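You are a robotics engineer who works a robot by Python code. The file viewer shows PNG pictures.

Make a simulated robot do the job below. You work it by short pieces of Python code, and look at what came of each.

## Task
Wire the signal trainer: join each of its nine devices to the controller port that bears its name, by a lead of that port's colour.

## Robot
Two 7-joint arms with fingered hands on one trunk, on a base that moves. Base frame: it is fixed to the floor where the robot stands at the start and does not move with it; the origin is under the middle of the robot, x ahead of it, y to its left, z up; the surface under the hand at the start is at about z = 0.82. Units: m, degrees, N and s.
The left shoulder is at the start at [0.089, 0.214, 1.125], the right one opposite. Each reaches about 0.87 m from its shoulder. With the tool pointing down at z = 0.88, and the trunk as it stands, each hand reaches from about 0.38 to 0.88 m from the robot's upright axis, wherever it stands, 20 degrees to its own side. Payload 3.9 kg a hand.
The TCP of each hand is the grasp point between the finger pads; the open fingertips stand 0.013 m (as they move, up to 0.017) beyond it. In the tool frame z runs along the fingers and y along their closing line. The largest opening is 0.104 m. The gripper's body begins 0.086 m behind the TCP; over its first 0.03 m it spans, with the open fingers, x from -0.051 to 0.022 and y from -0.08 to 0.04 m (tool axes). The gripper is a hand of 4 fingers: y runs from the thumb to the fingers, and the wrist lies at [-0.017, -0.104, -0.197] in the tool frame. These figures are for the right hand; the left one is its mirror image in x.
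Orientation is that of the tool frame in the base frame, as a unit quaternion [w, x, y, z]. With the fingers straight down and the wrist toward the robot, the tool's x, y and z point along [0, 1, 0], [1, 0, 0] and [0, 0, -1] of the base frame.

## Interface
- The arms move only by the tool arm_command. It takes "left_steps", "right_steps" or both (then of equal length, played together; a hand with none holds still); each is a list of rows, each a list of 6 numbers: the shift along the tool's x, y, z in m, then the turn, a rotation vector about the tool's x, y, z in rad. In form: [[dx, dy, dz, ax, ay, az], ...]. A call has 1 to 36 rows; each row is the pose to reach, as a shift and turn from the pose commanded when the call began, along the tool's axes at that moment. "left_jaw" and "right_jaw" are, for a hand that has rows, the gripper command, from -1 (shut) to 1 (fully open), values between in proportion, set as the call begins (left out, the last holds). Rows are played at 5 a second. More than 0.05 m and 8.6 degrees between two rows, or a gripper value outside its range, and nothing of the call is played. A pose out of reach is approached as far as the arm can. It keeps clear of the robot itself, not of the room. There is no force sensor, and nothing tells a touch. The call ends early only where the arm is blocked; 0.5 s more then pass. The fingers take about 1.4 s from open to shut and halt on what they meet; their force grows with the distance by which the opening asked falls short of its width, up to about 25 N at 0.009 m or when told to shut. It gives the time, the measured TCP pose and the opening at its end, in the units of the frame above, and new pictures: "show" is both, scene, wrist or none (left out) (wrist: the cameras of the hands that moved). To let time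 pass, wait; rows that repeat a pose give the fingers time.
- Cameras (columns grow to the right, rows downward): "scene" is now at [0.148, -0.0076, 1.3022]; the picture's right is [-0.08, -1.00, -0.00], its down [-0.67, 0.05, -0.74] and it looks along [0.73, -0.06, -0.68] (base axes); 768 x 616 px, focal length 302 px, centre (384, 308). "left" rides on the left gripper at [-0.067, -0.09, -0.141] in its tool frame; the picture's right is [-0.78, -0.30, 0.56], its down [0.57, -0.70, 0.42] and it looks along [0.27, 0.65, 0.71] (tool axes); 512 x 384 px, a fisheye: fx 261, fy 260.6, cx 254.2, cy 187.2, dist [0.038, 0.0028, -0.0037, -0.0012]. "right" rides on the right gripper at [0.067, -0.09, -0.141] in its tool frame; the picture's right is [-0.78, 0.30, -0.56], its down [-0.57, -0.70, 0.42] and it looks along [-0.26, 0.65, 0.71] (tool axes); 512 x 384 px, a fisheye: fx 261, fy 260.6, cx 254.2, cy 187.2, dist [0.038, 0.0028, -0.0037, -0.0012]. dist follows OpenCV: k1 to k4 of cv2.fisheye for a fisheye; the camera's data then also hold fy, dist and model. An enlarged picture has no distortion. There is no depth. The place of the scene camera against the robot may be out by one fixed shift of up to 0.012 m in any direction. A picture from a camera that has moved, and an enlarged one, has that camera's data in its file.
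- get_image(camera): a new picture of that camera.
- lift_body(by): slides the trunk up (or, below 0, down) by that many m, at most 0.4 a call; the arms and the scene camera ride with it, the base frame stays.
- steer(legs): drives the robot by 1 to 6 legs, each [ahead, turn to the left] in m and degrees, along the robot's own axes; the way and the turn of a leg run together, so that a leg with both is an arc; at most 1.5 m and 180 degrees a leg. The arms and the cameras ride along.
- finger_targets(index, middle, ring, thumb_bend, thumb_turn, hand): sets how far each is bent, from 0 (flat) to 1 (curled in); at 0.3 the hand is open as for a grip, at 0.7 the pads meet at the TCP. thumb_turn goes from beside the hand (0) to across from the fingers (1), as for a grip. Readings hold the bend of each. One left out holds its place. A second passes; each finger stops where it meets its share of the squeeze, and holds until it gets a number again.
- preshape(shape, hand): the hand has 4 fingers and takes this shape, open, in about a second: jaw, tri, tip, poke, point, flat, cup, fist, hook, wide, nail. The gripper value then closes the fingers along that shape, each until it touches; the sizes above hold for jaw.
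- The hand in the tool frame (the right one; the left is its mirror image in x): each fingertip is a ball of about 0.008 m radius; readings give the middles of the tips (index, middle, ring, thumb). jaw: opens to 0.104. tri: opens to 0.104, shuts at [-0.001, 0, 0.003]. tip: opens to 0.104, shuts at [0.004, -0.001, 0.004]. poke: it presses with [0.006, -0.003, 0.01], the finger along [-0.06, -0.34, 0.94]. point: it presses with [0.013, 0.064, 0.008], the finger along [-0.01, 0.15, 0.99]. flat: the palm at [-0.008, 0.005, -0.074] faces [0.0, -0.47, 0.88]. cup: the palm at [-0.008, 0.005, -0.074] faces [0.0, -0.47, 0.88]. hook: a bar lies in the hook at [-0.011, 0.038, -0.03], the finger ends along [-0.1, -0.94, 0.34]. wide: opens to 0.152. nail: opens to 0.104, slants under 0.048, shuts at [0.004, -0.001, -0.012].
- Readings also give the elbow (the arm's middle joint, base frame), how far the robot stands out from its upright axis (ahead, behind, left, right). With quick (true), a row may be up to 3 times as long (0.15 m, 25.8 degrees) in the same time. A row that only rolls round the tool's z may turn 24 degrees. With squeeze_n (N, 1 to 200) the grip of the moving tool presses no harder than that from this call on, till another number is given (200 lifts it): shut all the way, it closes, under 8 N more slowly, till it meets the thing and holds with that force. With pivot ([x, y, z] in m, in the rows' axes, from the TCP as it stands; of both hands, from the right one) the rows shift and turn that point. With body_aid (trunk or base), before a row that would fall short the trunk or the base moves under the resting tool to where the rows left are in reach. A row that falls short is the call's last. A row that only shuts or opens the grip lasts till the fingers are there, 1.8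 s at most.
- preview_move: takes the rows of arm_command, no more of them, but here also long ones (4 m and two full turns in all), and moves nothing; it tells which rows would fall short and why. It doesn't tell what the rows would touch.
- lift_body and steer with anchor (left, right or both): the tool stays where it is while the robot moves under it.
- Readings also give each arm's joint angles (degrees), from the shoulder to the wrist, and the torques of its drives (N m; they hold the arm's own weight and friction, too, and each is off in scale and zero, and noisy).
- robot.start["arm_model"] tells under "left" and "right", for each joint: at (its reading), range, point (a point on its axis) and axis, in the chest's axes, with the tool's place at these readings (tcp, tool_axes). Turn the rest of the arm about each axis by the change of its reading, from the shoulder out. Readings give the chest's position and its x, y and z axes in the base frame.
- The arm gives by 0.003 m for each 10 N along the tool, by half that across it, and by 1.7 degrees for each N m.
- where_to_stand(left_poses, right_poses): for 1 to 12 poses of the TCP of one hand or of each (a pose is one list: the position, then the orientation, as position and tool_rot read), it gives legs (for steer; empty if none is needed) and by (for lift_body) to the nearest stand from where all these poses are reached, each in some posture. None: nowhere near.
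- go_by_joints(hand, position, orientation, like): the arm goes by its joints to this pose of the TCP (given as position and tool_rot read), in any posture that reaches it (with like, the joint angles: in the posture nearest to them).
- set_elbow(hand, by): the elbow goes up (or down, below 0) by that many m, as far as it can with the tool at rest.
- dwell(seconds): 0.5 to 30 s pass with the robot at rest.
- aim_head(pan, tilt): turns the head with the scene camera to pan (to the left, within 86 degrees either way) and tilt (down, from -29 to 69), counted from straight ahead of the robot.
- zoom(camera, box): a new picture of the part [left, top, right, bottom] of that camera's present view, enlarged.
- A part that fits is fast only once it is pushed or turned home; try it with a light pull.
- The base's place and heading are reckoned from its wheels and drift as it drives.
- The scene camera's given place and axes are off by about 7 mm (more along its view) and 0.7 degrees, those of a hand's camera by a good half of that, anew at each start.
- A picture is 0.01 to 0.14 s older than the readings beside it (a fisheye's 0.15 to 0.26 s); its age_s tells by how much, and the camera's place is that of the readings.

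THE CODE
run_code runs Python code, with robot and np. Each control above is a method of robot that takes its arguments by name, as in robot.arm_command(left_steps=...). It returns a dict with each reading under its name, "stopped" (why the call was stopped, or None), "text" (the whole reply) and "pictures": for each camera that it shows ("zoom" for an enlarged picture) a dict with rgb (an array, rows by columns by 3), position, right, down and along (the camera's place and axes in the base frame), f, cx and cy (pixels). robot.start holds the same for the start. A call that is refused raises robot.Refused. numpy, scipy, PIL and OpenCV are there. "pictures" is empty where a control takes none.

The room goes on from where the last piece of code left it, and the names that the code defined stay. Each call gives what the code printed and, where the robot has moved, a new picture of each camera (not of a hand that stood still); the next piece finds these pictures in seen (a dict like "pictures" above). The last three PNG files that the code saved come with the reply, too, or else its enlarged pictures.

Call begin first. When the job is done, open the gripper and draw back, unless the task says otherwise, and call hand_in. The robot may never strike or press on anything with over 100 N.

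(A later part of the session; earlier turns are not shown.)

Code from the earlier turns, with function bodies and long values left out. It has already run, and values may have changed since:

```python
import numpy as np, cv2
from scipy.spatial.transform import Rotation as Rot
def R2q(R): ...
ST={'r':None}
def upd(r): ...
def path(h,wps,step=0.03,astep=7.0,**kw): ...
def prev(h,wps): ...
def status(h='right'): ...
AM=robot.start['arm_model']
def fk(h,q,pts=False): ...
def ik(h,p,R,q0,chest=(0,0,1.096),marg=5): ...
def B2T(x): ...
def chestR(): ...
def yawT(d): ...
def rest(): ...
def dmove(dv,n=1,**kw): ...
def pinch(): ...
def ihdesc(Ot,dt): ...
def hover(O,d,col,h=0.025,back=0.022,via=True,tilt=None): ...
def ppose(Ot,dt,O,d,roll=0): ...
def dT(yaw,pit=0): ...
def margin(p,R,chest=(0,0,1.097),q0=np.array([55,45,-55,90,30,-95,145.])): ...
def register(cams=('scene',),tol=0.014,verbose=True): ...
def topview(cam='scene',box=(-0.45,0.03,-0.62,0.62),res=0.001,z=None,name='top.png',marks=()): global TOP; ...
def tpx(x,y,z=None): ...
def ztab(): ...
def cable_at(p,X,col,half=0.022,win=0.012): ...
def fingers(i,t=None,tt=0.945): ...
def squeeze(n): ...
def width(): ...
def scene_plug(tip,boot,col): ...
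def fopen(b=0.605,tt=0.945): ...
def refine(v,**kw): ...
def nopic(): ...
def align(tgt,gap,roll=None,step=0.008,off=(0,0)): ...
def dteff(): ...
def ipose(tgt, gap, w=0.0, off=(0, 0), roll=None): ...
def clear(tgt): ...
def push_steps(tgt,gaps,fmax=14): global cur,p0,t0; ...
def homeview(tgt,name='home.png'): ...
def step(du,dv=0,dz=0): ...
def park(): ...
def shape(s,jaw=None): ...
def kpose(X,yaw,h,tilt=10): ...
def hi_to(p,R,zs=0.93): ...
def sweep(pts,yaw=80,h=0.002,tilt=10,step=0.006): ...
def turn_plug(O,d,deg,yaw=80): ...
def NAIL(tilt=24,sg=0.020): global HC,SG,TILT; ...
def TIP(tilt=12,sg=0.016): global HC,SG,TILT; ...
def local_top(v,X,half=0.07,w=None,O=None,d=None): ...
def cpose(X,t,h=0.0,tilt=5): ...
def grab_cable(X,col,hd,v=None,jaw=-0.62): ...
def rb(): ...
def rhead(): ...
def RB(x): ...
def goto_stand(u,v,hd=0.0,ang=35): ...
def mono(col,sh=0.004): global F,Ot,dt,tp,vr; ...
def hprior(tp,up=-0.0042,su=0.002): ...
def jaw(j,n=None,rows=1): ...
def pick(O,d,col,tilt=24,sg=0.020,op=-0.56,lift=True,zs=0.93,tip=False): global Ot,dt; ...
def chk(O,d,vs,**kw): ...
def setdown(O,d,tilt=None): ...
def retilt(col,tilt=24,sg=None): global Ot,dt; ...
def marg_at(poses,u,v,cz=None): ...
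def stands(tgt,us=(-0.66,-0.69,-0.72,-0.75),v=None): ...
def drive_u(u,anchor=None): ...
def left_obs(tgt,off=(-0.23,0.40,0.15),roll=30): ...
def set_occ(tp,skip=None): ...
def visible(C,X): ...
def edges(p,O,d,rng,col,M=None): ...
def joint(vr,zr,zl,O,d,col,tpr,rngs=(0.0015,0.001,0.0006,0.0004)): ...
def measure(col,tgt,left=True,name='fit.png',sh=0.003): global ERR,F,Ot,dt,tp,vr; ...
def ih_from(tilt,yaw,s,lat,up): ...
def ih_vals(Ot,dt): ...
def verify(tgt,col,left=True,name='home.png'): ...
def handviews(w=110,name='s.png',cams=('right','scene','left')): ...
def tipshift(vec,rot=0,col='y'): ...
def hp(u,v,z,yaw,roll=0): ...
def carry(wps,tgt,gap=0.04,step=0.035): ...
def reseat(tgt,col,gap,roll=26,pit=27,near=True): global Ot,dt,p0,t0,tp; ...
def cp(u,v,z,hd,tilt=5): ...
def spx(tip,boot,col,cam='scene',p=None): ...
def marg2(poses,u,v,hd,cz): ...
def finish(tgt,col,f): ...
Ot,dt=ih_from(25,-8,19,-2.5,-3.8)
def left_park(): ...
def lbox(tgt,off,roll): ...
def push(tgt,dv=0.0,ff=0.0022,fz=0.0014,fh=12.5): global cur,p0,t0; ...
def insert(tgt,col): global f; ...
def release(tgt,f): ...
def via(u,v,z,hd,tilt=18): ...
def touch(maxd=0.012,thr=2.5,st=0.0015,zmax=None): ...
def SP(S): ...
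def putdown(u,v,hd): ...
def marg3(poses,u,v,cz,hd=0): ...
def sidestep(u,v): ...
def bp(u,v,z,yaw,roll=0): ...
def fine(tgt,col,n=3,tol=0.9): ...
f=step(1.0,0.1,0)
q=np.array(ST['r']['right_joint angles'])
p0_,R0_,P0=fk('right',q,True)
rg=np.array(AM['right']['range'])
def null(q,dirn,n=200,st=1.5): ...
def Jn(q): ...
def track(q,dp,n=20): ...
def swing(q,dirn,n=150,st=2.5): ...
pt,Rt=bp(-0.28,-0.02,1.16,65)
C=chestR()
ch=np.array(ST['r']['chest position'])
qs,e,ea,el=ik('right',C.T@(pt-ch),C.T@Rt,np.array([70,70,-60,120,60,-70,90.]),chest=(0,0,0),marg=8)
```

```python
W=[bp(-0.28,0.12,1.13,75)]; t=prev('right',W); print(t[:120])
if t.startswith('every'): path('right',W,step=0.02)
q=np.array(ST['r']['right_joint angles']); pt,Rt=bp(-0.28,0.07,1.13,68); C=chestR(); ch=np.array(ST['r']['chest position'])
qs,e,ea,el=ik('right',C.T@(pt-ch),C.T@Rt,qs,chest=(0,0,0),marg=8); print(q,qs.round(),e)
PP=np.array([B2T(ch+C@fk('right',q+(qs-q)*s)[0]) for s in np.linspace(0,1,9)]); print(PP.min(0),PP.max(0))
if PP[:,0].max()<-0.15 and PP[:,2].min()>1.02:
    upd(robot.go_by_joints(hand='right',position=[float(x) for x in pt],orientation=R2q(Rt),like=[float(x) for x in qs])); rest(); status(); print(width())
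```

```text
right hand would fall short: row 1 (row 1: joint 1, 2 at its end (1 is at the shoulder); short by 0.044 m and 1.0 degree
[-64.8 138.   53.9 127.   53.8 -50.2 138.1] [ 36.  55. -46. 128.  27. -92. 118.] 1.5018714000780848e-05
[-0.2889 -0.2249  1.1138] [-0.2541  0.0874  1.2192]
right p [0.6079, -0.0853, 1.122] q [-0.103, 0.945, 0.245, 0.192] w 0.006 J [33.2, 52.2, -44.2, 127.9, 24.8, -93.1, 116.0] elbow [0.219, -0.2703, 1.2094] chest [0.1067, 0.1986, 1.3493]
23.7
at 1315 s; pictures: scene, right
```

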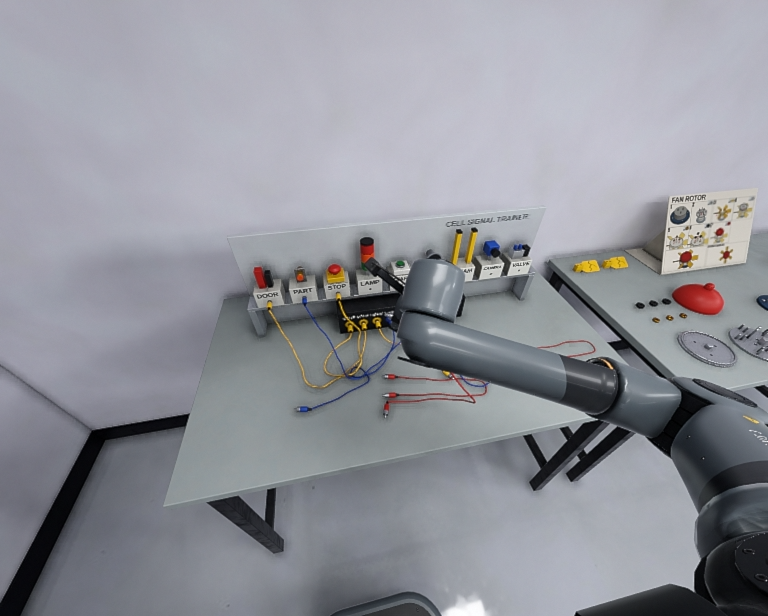

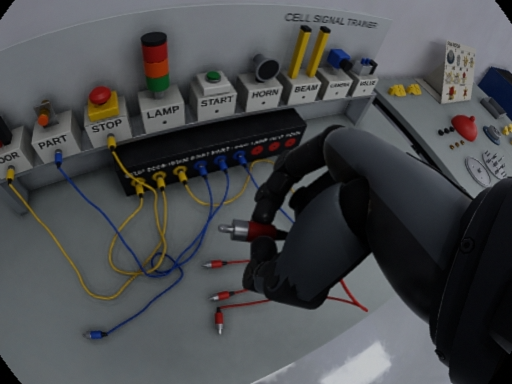

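```python
upd(robot.lift_body(by=-0.08)); path('right',[bp(-0.27,-0.05,1.03,45,8),bp(-0.25,-0.10,1.0,25,15)],step=0.02,astep=5); drive_u(-0.735); upd(robot.lift_body(by=-0.145,anchor='right')); rest(); register(); print(pinch()); status()
tgt='p:LAMP'; ROLL=25; MINP=22; stands(tgt,us=(rb()[0],))
carry([hp(-0.125,-0.09,0.92,4,24)],tgt)
lbox(tgt,(-0.225,0.41,0.15),48); left_obs(tgt,off=(-0.225,0.41,0.15),roll=48); rest(); measure('r',tgt); clear(tgt)
```

```text
reg [5] [-0.1  0.3  0.3] cost 0.0 robot [-0.7428  0.2235] 0.2
reg [6] [-0.1  0.  -0.1] cost 0.0 robot [-0.7427  0.2234] 0.2
[-0.1409 -0.094   1.0042]
right p [0.6831, -0.2904, 0.9914] q [-0.148, 0.962, -0.145, 0.176] w 0.0054 J [40.1, 58.5, -21.6, 112.0, 50.5, -115.2, 132.4] elbow [0.3144, -0.3193, 1.0318] chest [0.1949, 0.1749, 1.1221]
p:LAMP -0.7426938831885531 0.22 [(12, 86), (20, 64)]
w 22.3
left box [-0.188  0.179  0.961] [-0.043  0.321  1.129] tcp [-0.074  0.224  0.994]
tilt 18.2 yaw -5.8 s 20.6 lat -2.8 up -3.4 | R (59, 65) L (41, 45) lm 0 7 e [-1.  -0.2 -0.6] k -0.2% | tip [-42.62  -1.39   1.57] dir (-5.0, 5.8)
cam at home [ 0.0187 -0.0914  1.0269] ik (array([ 65.0654,  48.5376, -62.0032,  66.0114,  66.8649, -86.5801, 148.7086]), np.float64(1.703683872256968e-05))
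at 1332 s; pictures: scene, right, left, fit.png
```

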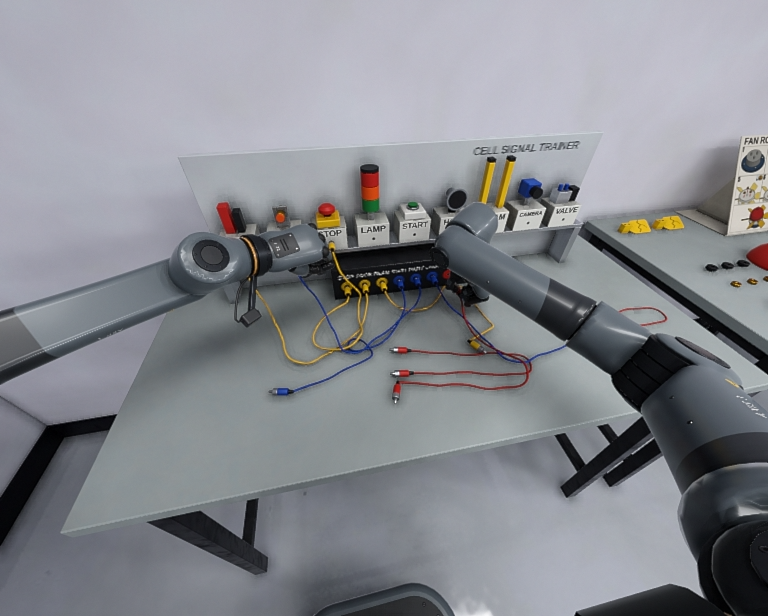

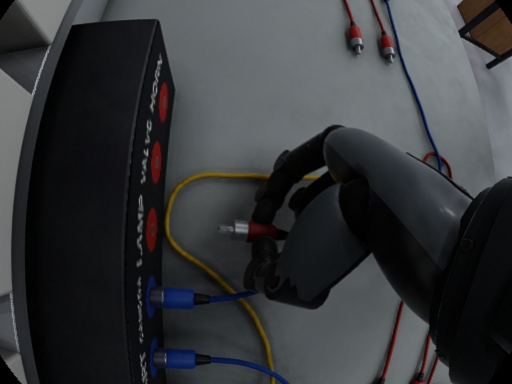

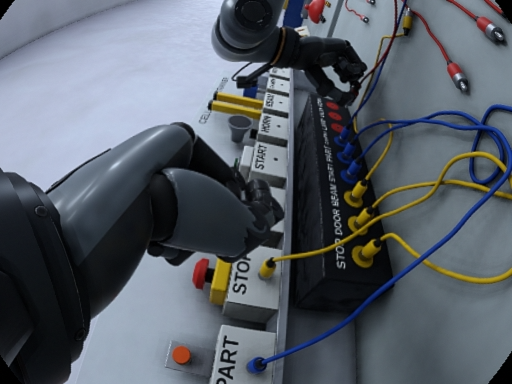

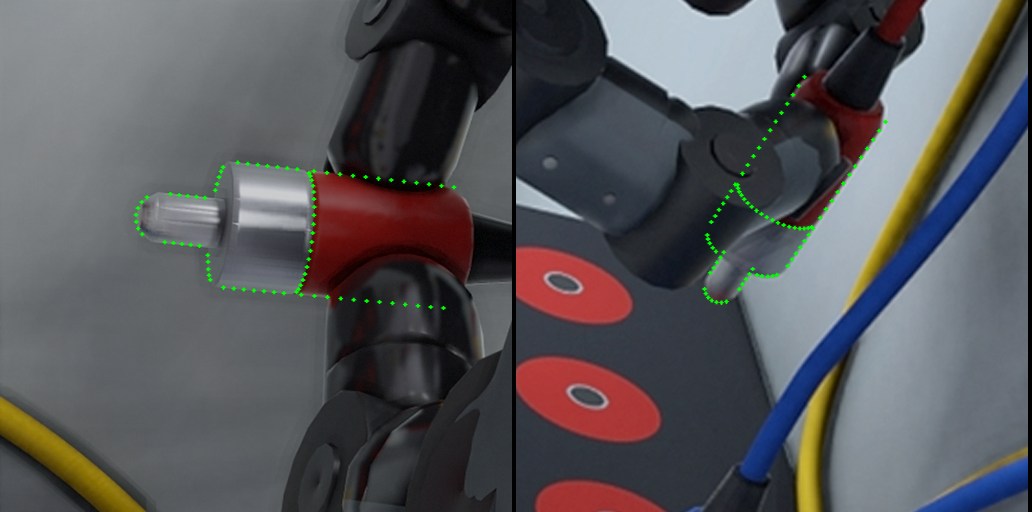

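```python
if fine(tgt,'r'): insert(tgt,'r')
```

```text
tilt 18.1 yaw -3.7 s 20.9 lat -2.8 up -3.4 | R (59, 66) L (33, 40) lm 0 3 e [-0.4  0.7  0.8] k 0.2% | tip [-2.91 -1.33  0.05] dir (-3.6, 2.4)
tilt 18.0 yaw -3.6 s 20.9 lat -2.9 up -3.4 | R (59, 68) L (35, 40) lm 0 3 e [-1.2  0.7 -0.3] k 0.1% | tip [-3.72  1.53  0.25] dir (-1.8, 3.6)
tilt 18.1 yaw -3.6 s 20.9 lat -2.9 up -3.4 | R (55, 67) L (37, 40) lm 0 3 e [0.6 0.2 0.9] k 0.2% | tip [-2.04 -1.11 -0.57] dir (-1.7, 3.5)
at 1336 s; pictures: scene, right, fit.png
```

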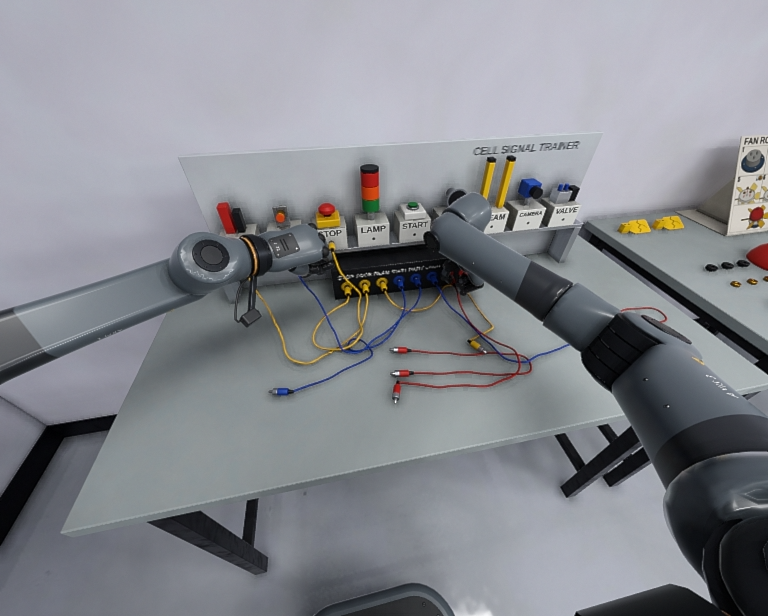

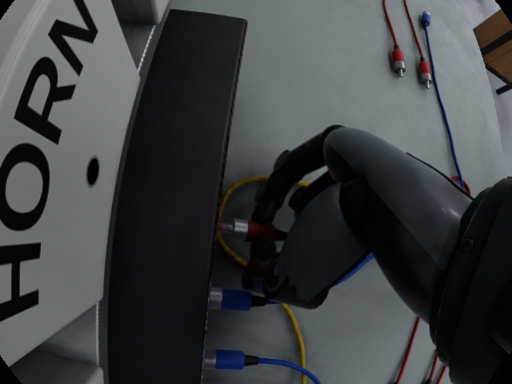

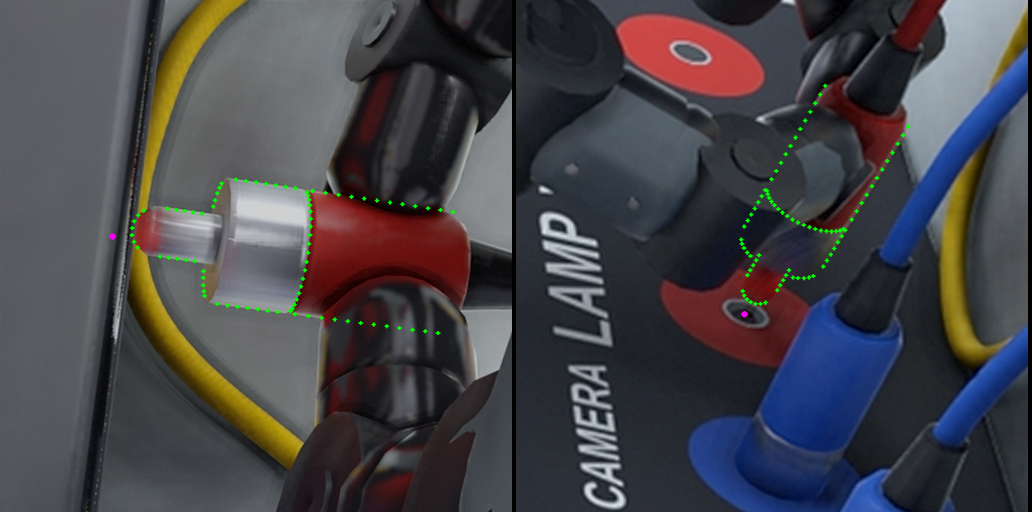

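```python
insert(tgt,'r')
```

```text
0.5:-0.1(3|0.8,0.7) -1.5:1.6(3|-0.1,0.8) -3.5:1.3(7|0.3,1.5) -5.5:3.4(7|1.0,0.1) -7.5:3.3(8|0.7,0.4) -9.5:5.2(9|-0.7,0.9) -11.5:7.3(11|-0.3,1.0) -13.5:2.7(13|1.1,1.2) -15.5:7.5(14|-0.0,0.9) -17.0:7.1(14|0.3,0.8) -18.3:10.6(14|0.3,0.8) -19.6:13.0(15|1.7,2.5)
F [13.   1.6  4.5] fb [-0.7 -1.4]
at 1344 s; pictures: scene, right, home.png
```

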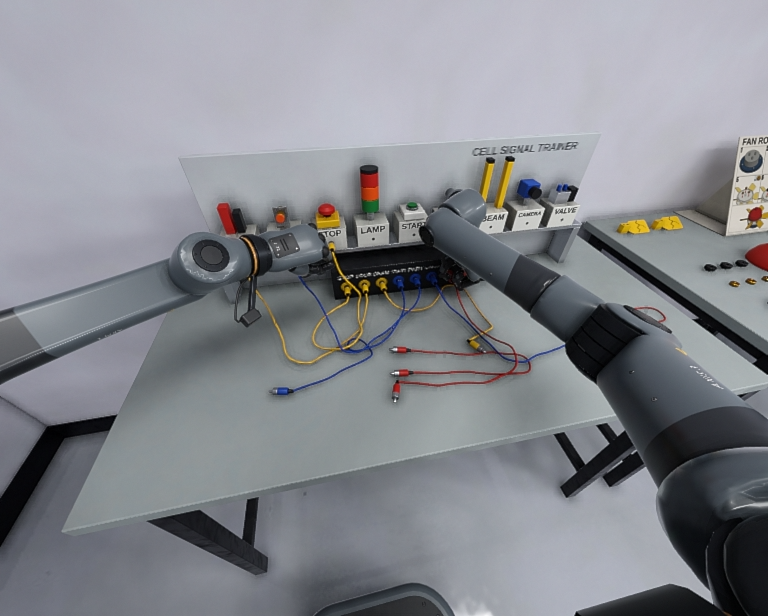

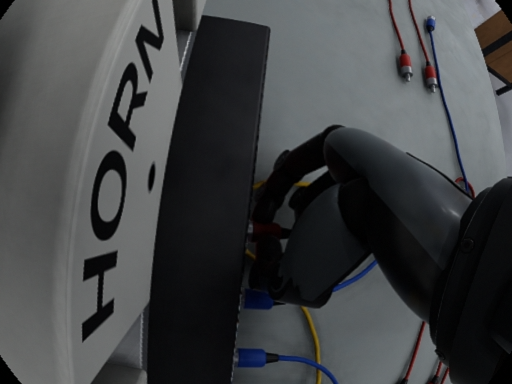

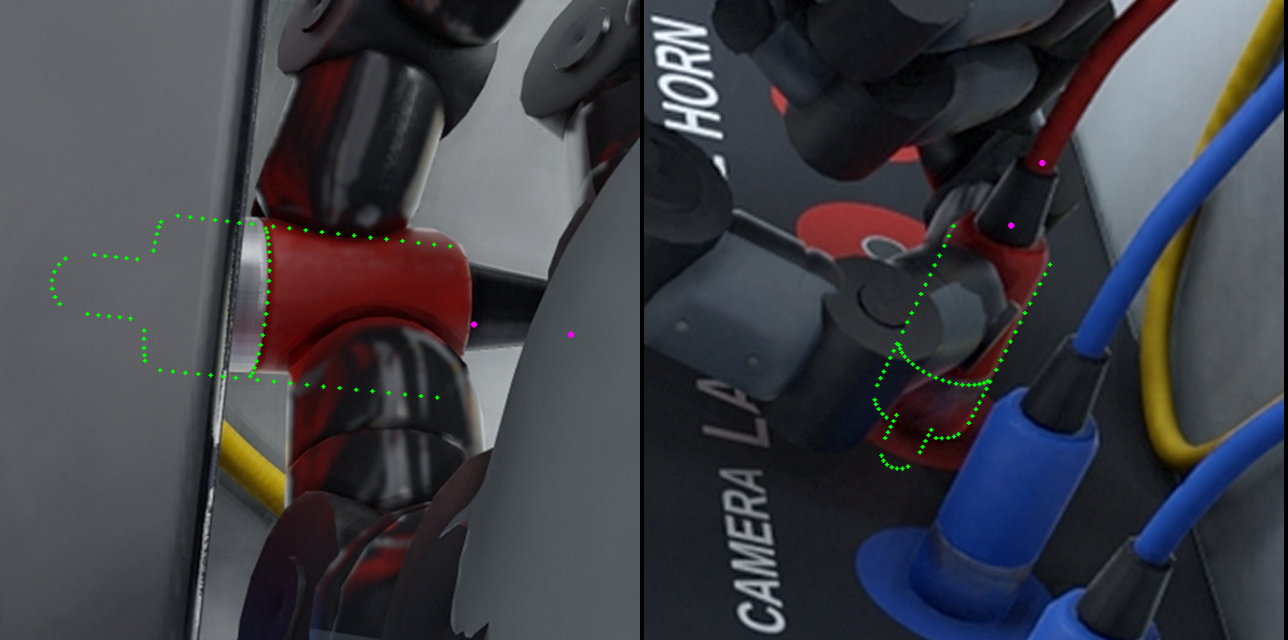

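```python
release(tgt,f); verify(tgt,'r'); dmove(-dT(0)*0.03+[0,0,0.04],3); left_park(); via(-0.2,-0.36,1.10,60,20); rest(); status(); topview(box=(-0.42,0.03,-0.6,0.45),res=0.0008)
```

```text
eased [4.9 1.2 1.1]
VERIFY p:LAMP [-1.18  0.64  0.2 ] (2.0, 1.0) 85 106
right p [0.5533, -0.5327, 1.1019] q [-0.082, 0.955, 0.243, 0.152] w 0.0227 J [4.3, 90.3, 19.8, 92.6, 77.6, -79.6, 54.6] elbow [0.1566, -0.3473, 1.136] chest [0.1953, 0.1741, 1.1251]
at 1357 s; pictures: scene, right, left, home.png, top.png
```

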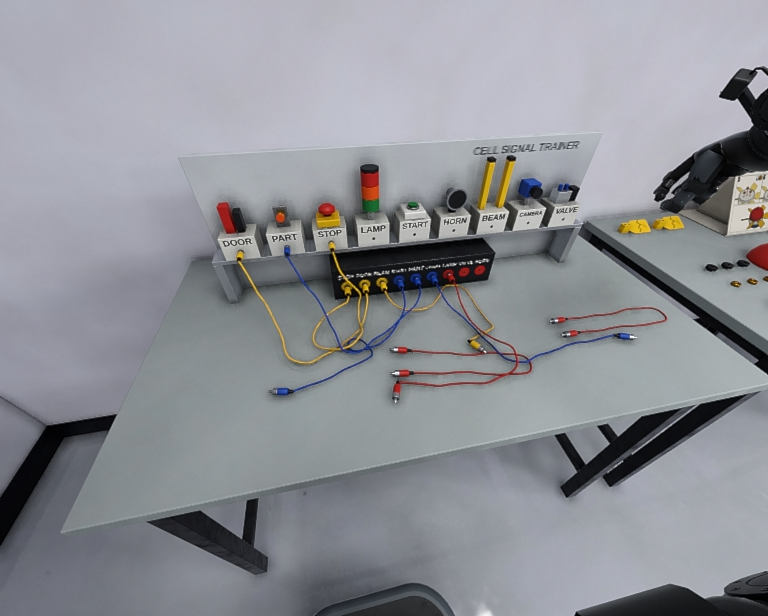

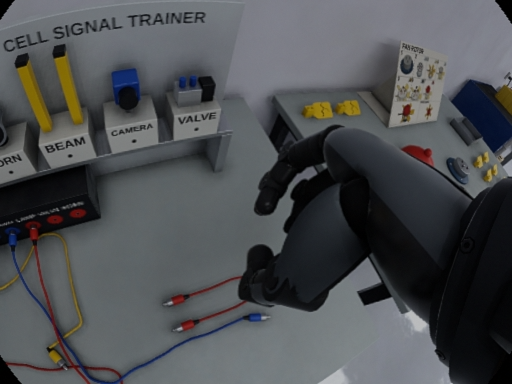

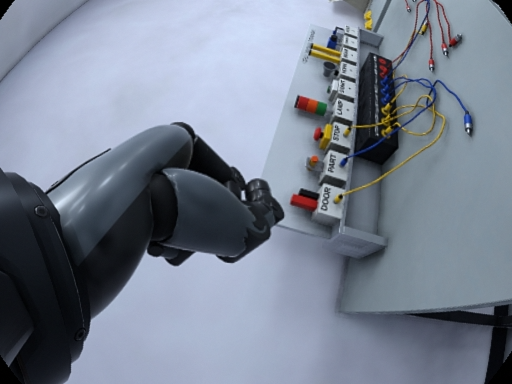

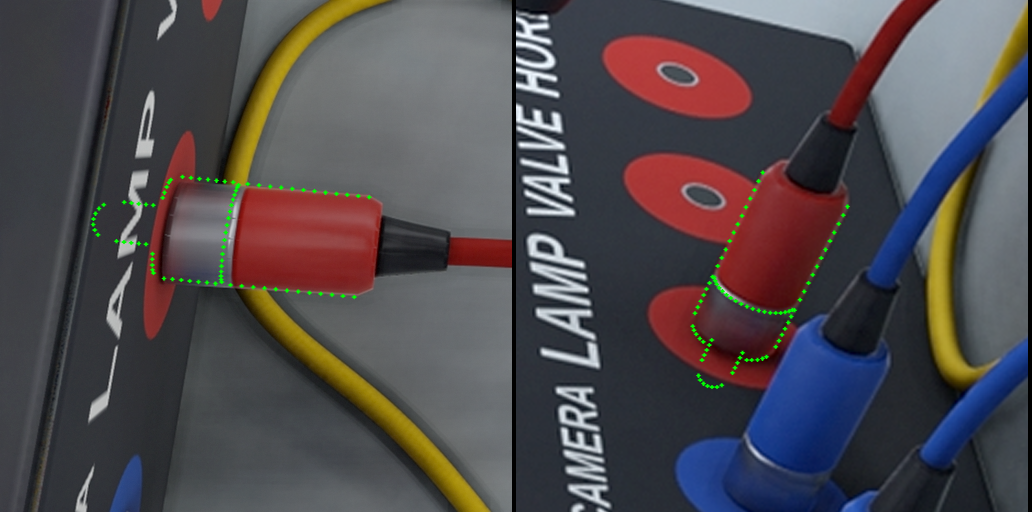

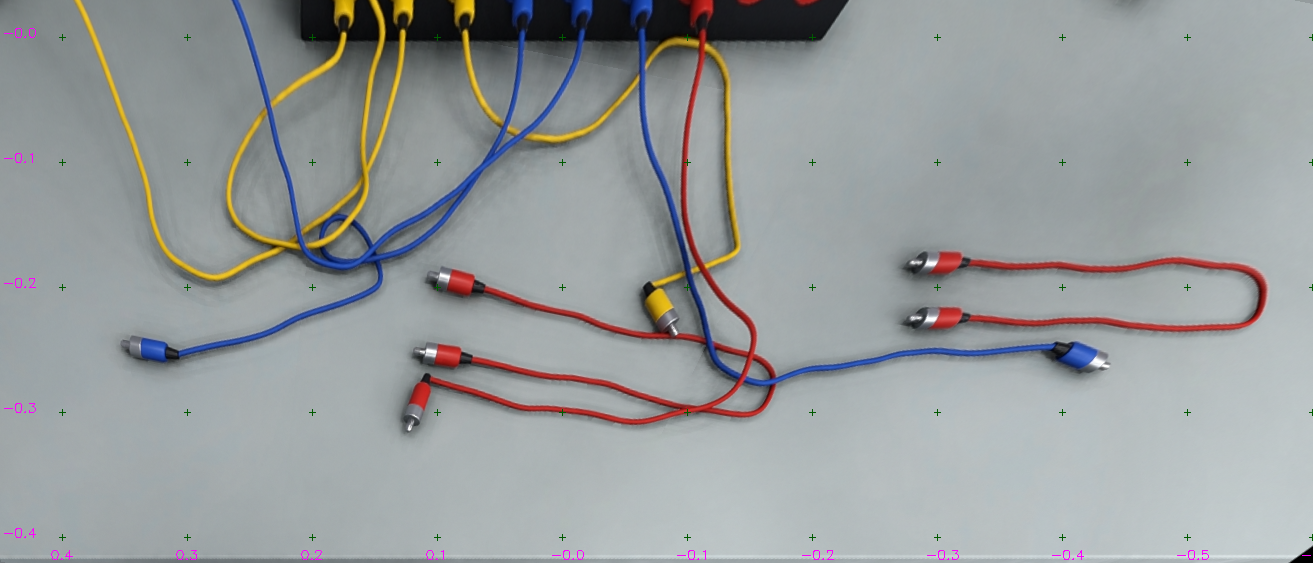

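```python
O,d,z,vs=scene_plug((903,266),(970,262),'r')
if abs(yawT(d)[0]-90)>6 or abs(yawT(d)[1])>3: d=dT(90)
ok=pick(O,d,'r',tilt=12,sg=0.016,tip=True,lift=False); print(ok,width())
if ok:
    O,d=tipshift((0.047,0.012),-5,'r'); ok=pick(O,d,'r',tilt=25,sg=0.0205,zs=0.89); print(ok)
```

```text
scene plug [-0.1822 -0.2826  0.8259] (91.8, 2.5) 71 82 86
hover e [-0.7 -0.5 -0.7  1.3 -0.7 -0.6] 3 plug [-0.1822 -0.2829  0.826 ] (89.9, -0.4) 74 77 83 moved [-0.1 -0.3  0. ]
touch [-0.1821 -0.299   0.8289] [ 2.7 -1.1 -3.6] above axis 2.9
shut 25.5
inhand tilt 12.1 yaw -4.5 s 15.1 lat -0.4 up -3.3 56 64 [66] w 25.5 
True 25.5
w 26.0
now [-0.1343 -0.2712  0.826 ] (84.3, -0.3) 77 79 88
hover e [ 0.1  0.  -0.1 -0.  -0.2  0.1] 2 plug [-0.1342 -0.2711  0.8259] (84.6, 0.2) 72 74 84 moved [ 0.1  0.  -0.1]
touch [-0.1359 -0.2932  0.8288] [ 2.5 -1.3 -2.5] above axis 2.9
shut 24.7
inhand tilt 24.0 yaw -8.3 s 20.4 lat -2.6 up -4.5 54 59 [61] w 23.3 
True
at 1390 s; pictures: scene, right, pick.png
```

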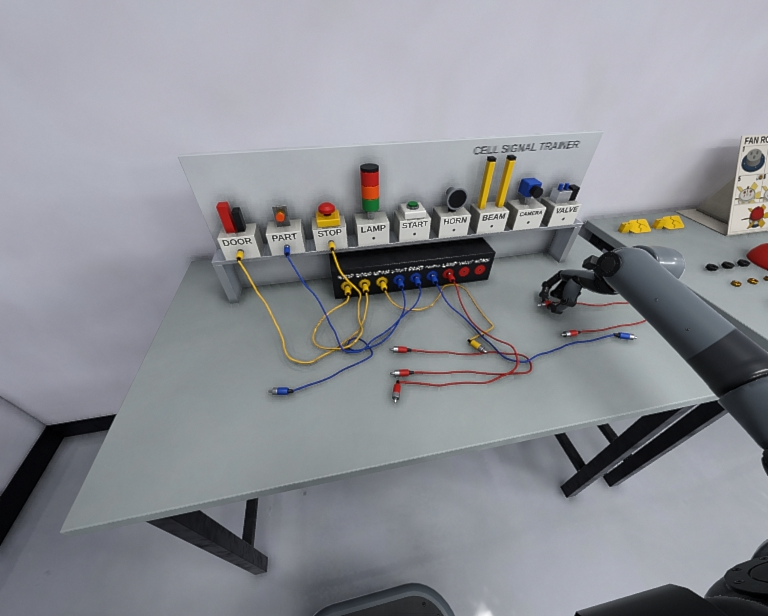

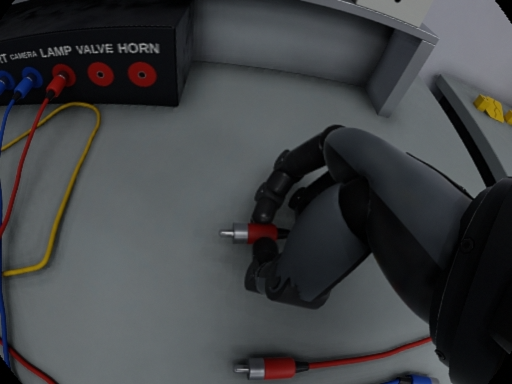

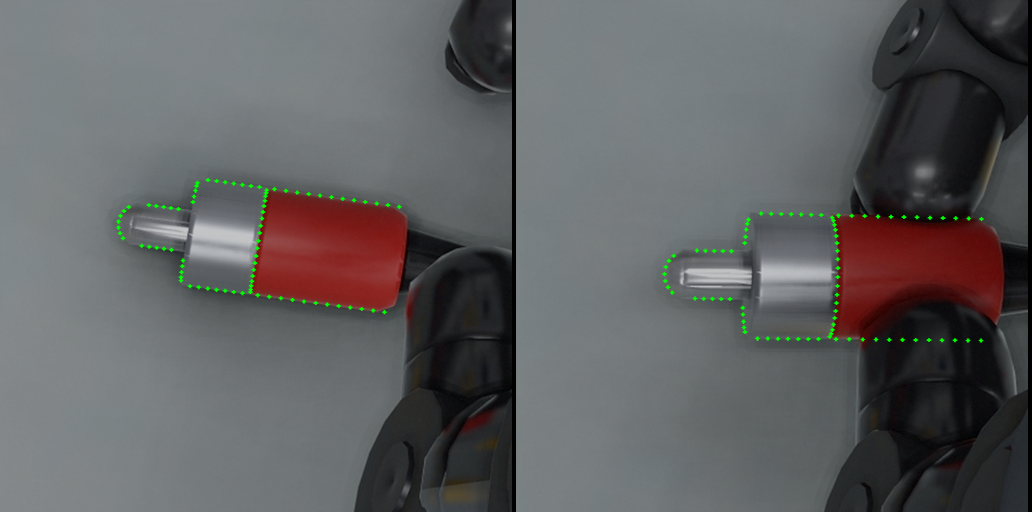

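```python
tgt='p:VALVE'; MINP=23; stands(tgt,us=(rb()[0],-0.72)); 
path('right',[hp(-0.14,-0.26,0.89,82),hp(-0.16,-0.18,0.92,50,10)],step=0.025); drive_u(-0.725,anchor='right')
carry([hp(-0.14,-0.135,0.91,8,22)],tgt)
lbox(tgt,(-0.225,0.41,0.15),48); left_obs(tgt,off=(-0.225,0.41,0.15),roll=48); rest(); measure('r',tgt); clear(tgt)
```

```text
p:VALVE -0.7426938831885531 0.22 [(17, 83), (25, 60)]
p:VALVE -0.72 0.22 [(14, 90), (21, 70)]
reg [8] [0.  0.4 0.5] cost 0.1 robot [-0.7186  0.2197] 0.3
w 24.0
left box [-0.188  0.135  0.961] [-0.043  0.277  1.129] tcp [-0.074  0.18   0.994]
tilt 20.9 yaw -2.8 s 21.0 lat -2.5 up -3.8 | R (62, 69) L (46, 49) lm 3 3 e [ 0.3  0.1 -0. ] k 0.1% | tip [-38.91  -4.4    0.53] dir (-6.6, 0.7)
cam at home [ 0.0121 -0.1336  1.0287] ik (array([ 57.4821,  55.3397, -54.014 ,  73.6542,  63.0901, -86.2203, 144.5799]), np.float64(2.1377021174686037e-05))
at 1403 s; pictures: scene, right, left, fit.png
```

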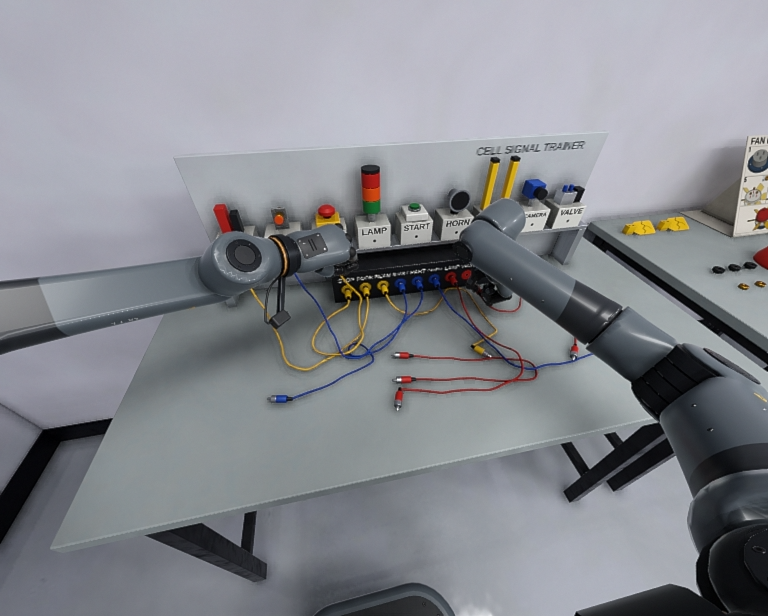

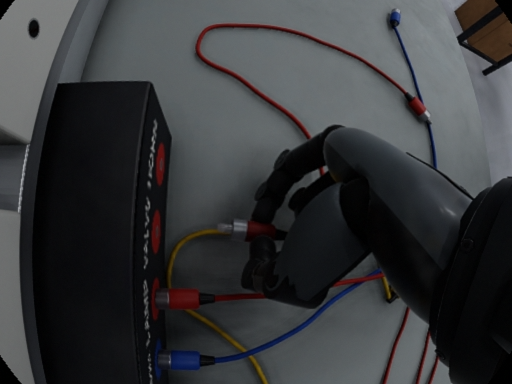

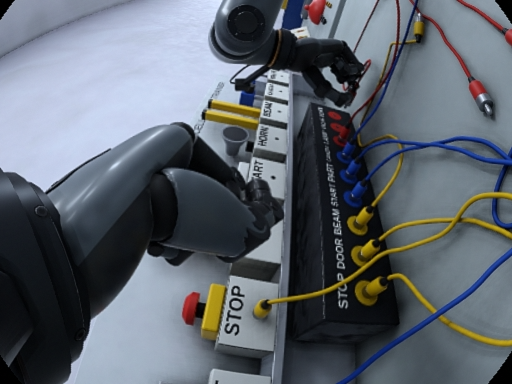

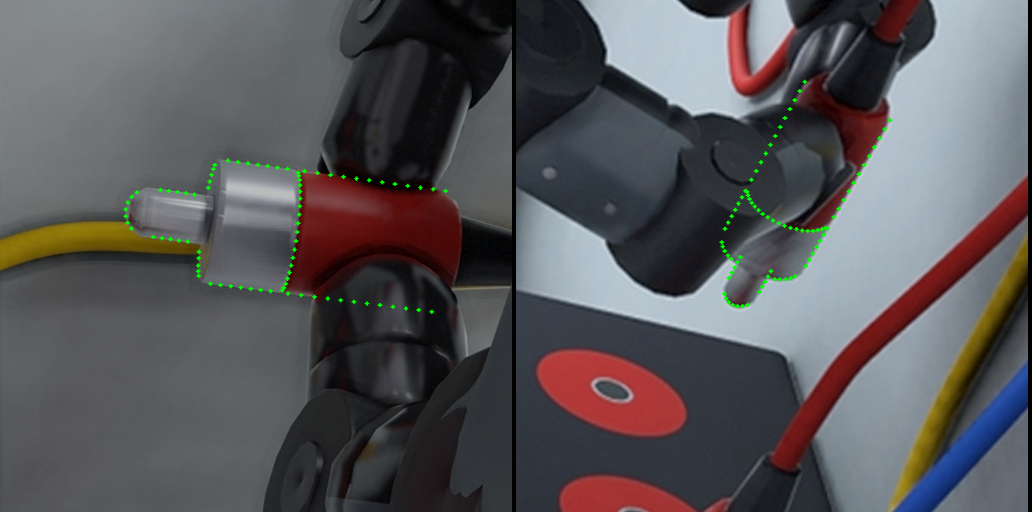

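```python
import time, inspect
print(tgt, ROLL, MINP)
ok = fine(tgt,'r')
print(ok)
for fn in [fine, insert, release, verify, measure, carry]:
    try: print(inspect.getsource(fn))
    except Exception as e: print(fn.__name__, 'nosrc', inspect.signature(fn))
```

```text
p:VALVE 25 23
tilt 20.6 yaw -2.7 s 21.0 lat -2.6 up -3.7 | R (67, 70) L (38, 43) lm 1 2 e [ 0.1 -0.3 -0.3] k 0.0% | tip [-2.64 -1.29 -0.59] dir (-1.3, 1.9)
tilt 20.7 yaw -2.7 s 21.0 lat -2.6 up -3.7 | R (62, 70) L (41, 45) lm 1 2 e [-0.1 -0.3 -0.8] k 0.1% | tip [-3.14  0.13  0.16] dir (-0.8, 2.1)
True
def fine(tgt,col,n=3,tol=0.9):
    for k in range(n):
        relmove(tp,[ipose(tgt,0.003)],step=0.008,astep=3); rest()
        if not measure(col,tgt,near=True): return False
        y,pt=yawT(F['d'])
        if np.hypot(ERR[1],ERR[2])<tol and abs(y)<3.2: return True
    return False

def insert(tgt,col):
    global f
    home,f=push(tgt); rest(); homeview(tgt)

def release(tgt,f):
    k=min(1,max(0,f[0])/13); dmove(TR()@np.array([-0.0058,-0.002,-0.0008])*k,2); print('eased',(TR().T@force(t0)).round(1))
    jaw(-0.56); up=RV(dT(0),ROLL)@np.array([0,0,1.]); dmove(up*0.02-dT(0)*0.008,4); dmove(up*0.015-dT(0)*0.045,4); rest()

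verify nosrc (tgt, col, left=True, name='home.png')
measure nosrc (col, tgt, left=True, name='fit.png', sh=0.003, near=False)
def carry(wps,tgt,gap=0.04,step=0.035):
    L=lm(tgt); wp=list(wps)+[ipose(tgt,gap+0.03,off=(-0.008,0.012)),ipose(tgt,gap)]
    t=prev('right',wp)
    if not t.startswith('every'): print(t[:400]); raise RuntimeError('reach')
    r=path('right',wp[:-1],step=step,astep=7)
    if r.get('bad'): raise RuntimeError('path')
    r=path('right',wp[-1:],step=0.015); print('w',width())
at 1406 s; pictures: scene, right, fit.png
```

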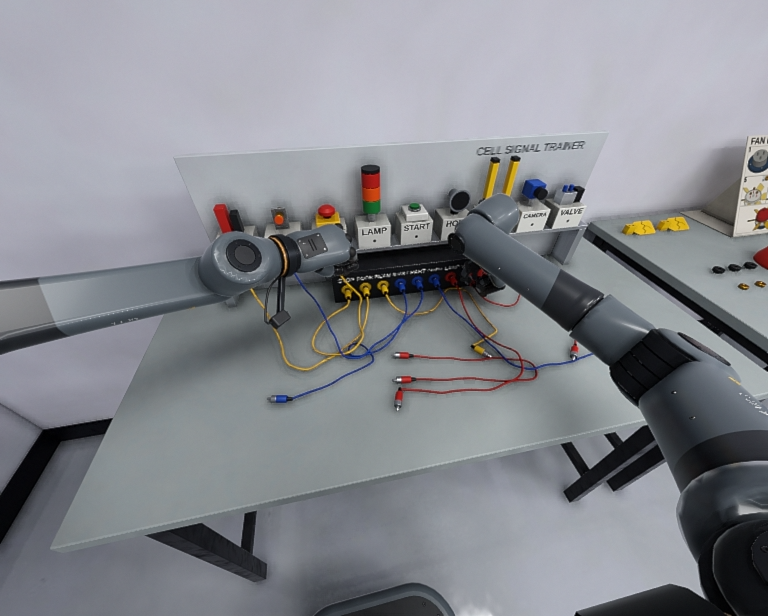

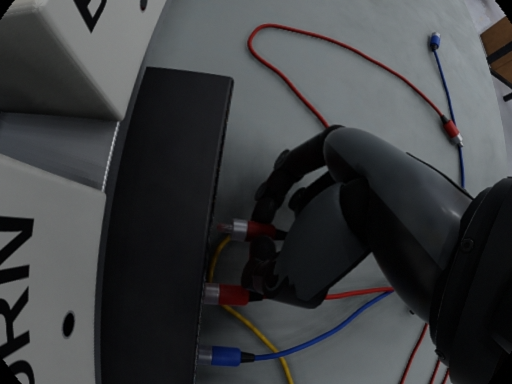

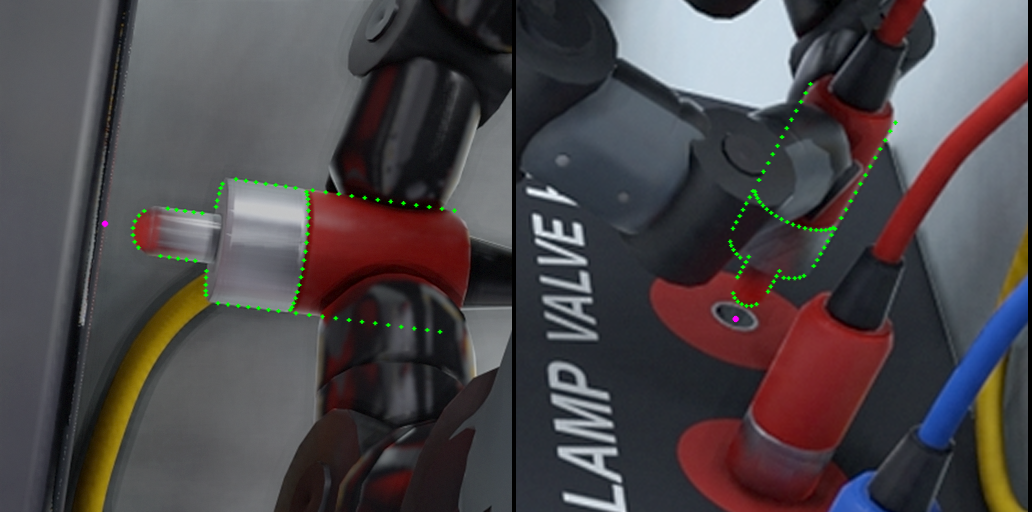

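```python
insert(tgt,'r')
```

```text
0.5:1.3(2|-1.3,-0.7) -1.5:-0.3(4|-0.1,-0.0) -3.5:1.9(5|-0.9,-1.4) -5.5:3.1(6|-1.4,-0.6) -7.5:2.8(8|0.0,-0.4) -9.5:1.9(8|-0.0,-1.3) -11.5:3.9(10|-0.8,-1.3) -13.5:6.3(12|0.0,0.6) -15.5:6.1(13|-2.6,-0.4) -17.0:5.3(16|-0.1,-0.1) -18.3:5.6(17|-0.4,0.0) -19.6:8.4(17|-0.5,-0.2) -20.9:9.9(18|-0.5,-0.2) -22.0:11.1(18|-0.0,-0.5) -23.2:10.9(18|-1.3,-0.6)
F [10.9  4.2  5.6] fb [0.7 0.7]
at 1415 s; pictures: scene, right, home.png
```

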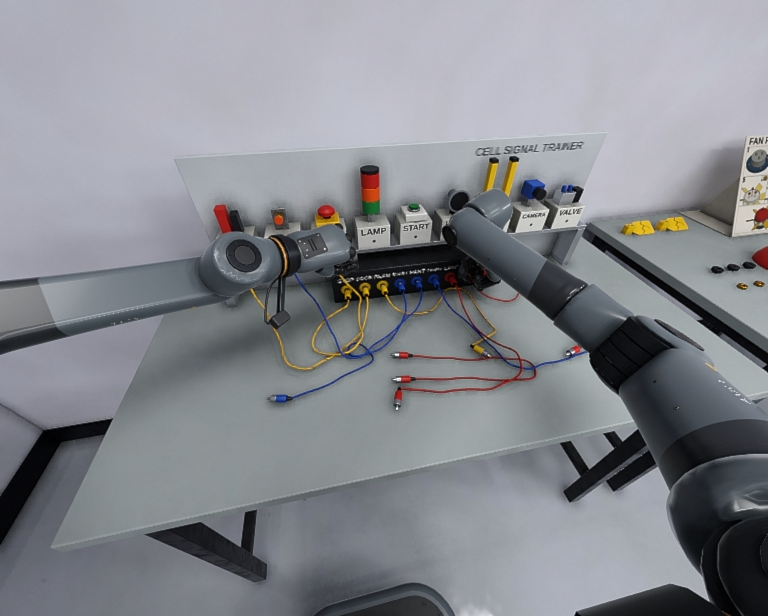

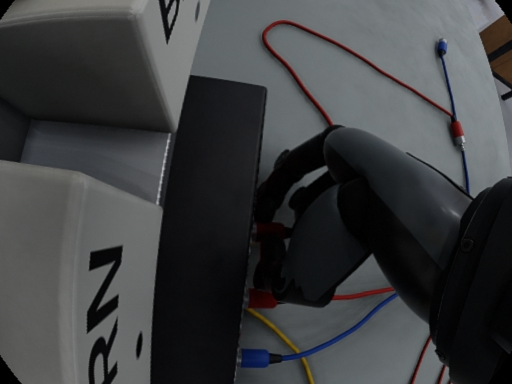

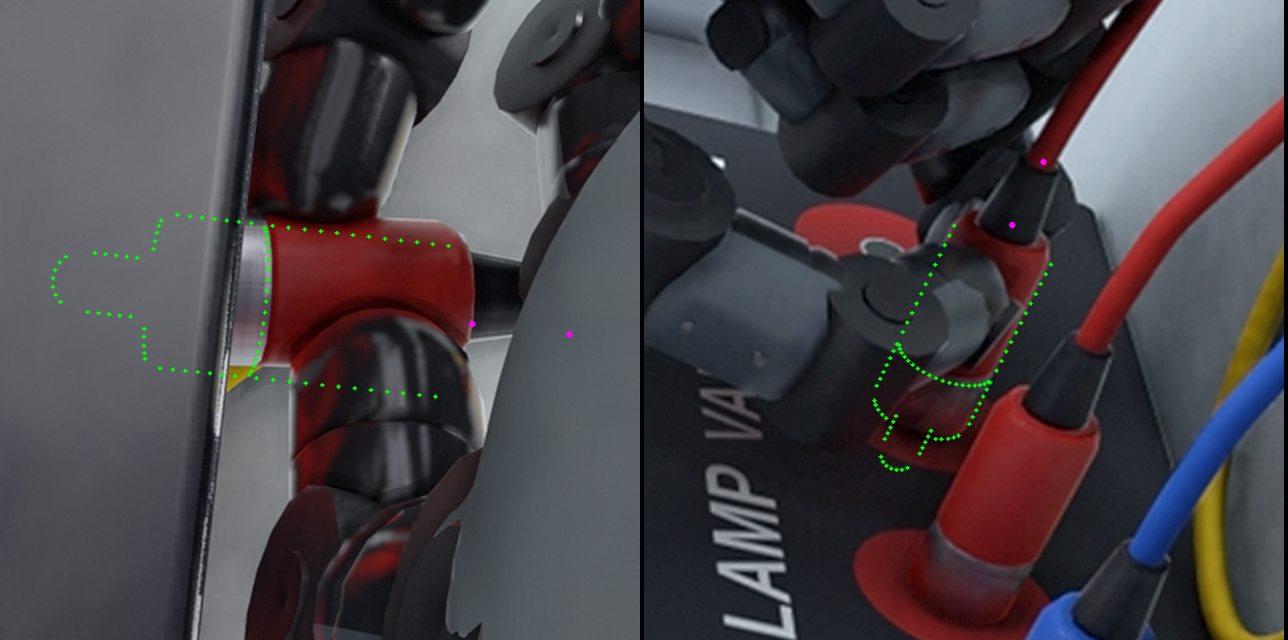

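```python
release(tgt,f); verify(tgt,'r')
```

```text
eased [5.  1.9 3.8]
VERIFY p:VALVE [-0.48 -0.18  0.07] (3.3, 1.9) 98 107
at 1420 s; pictures: scene, right, home.png
```

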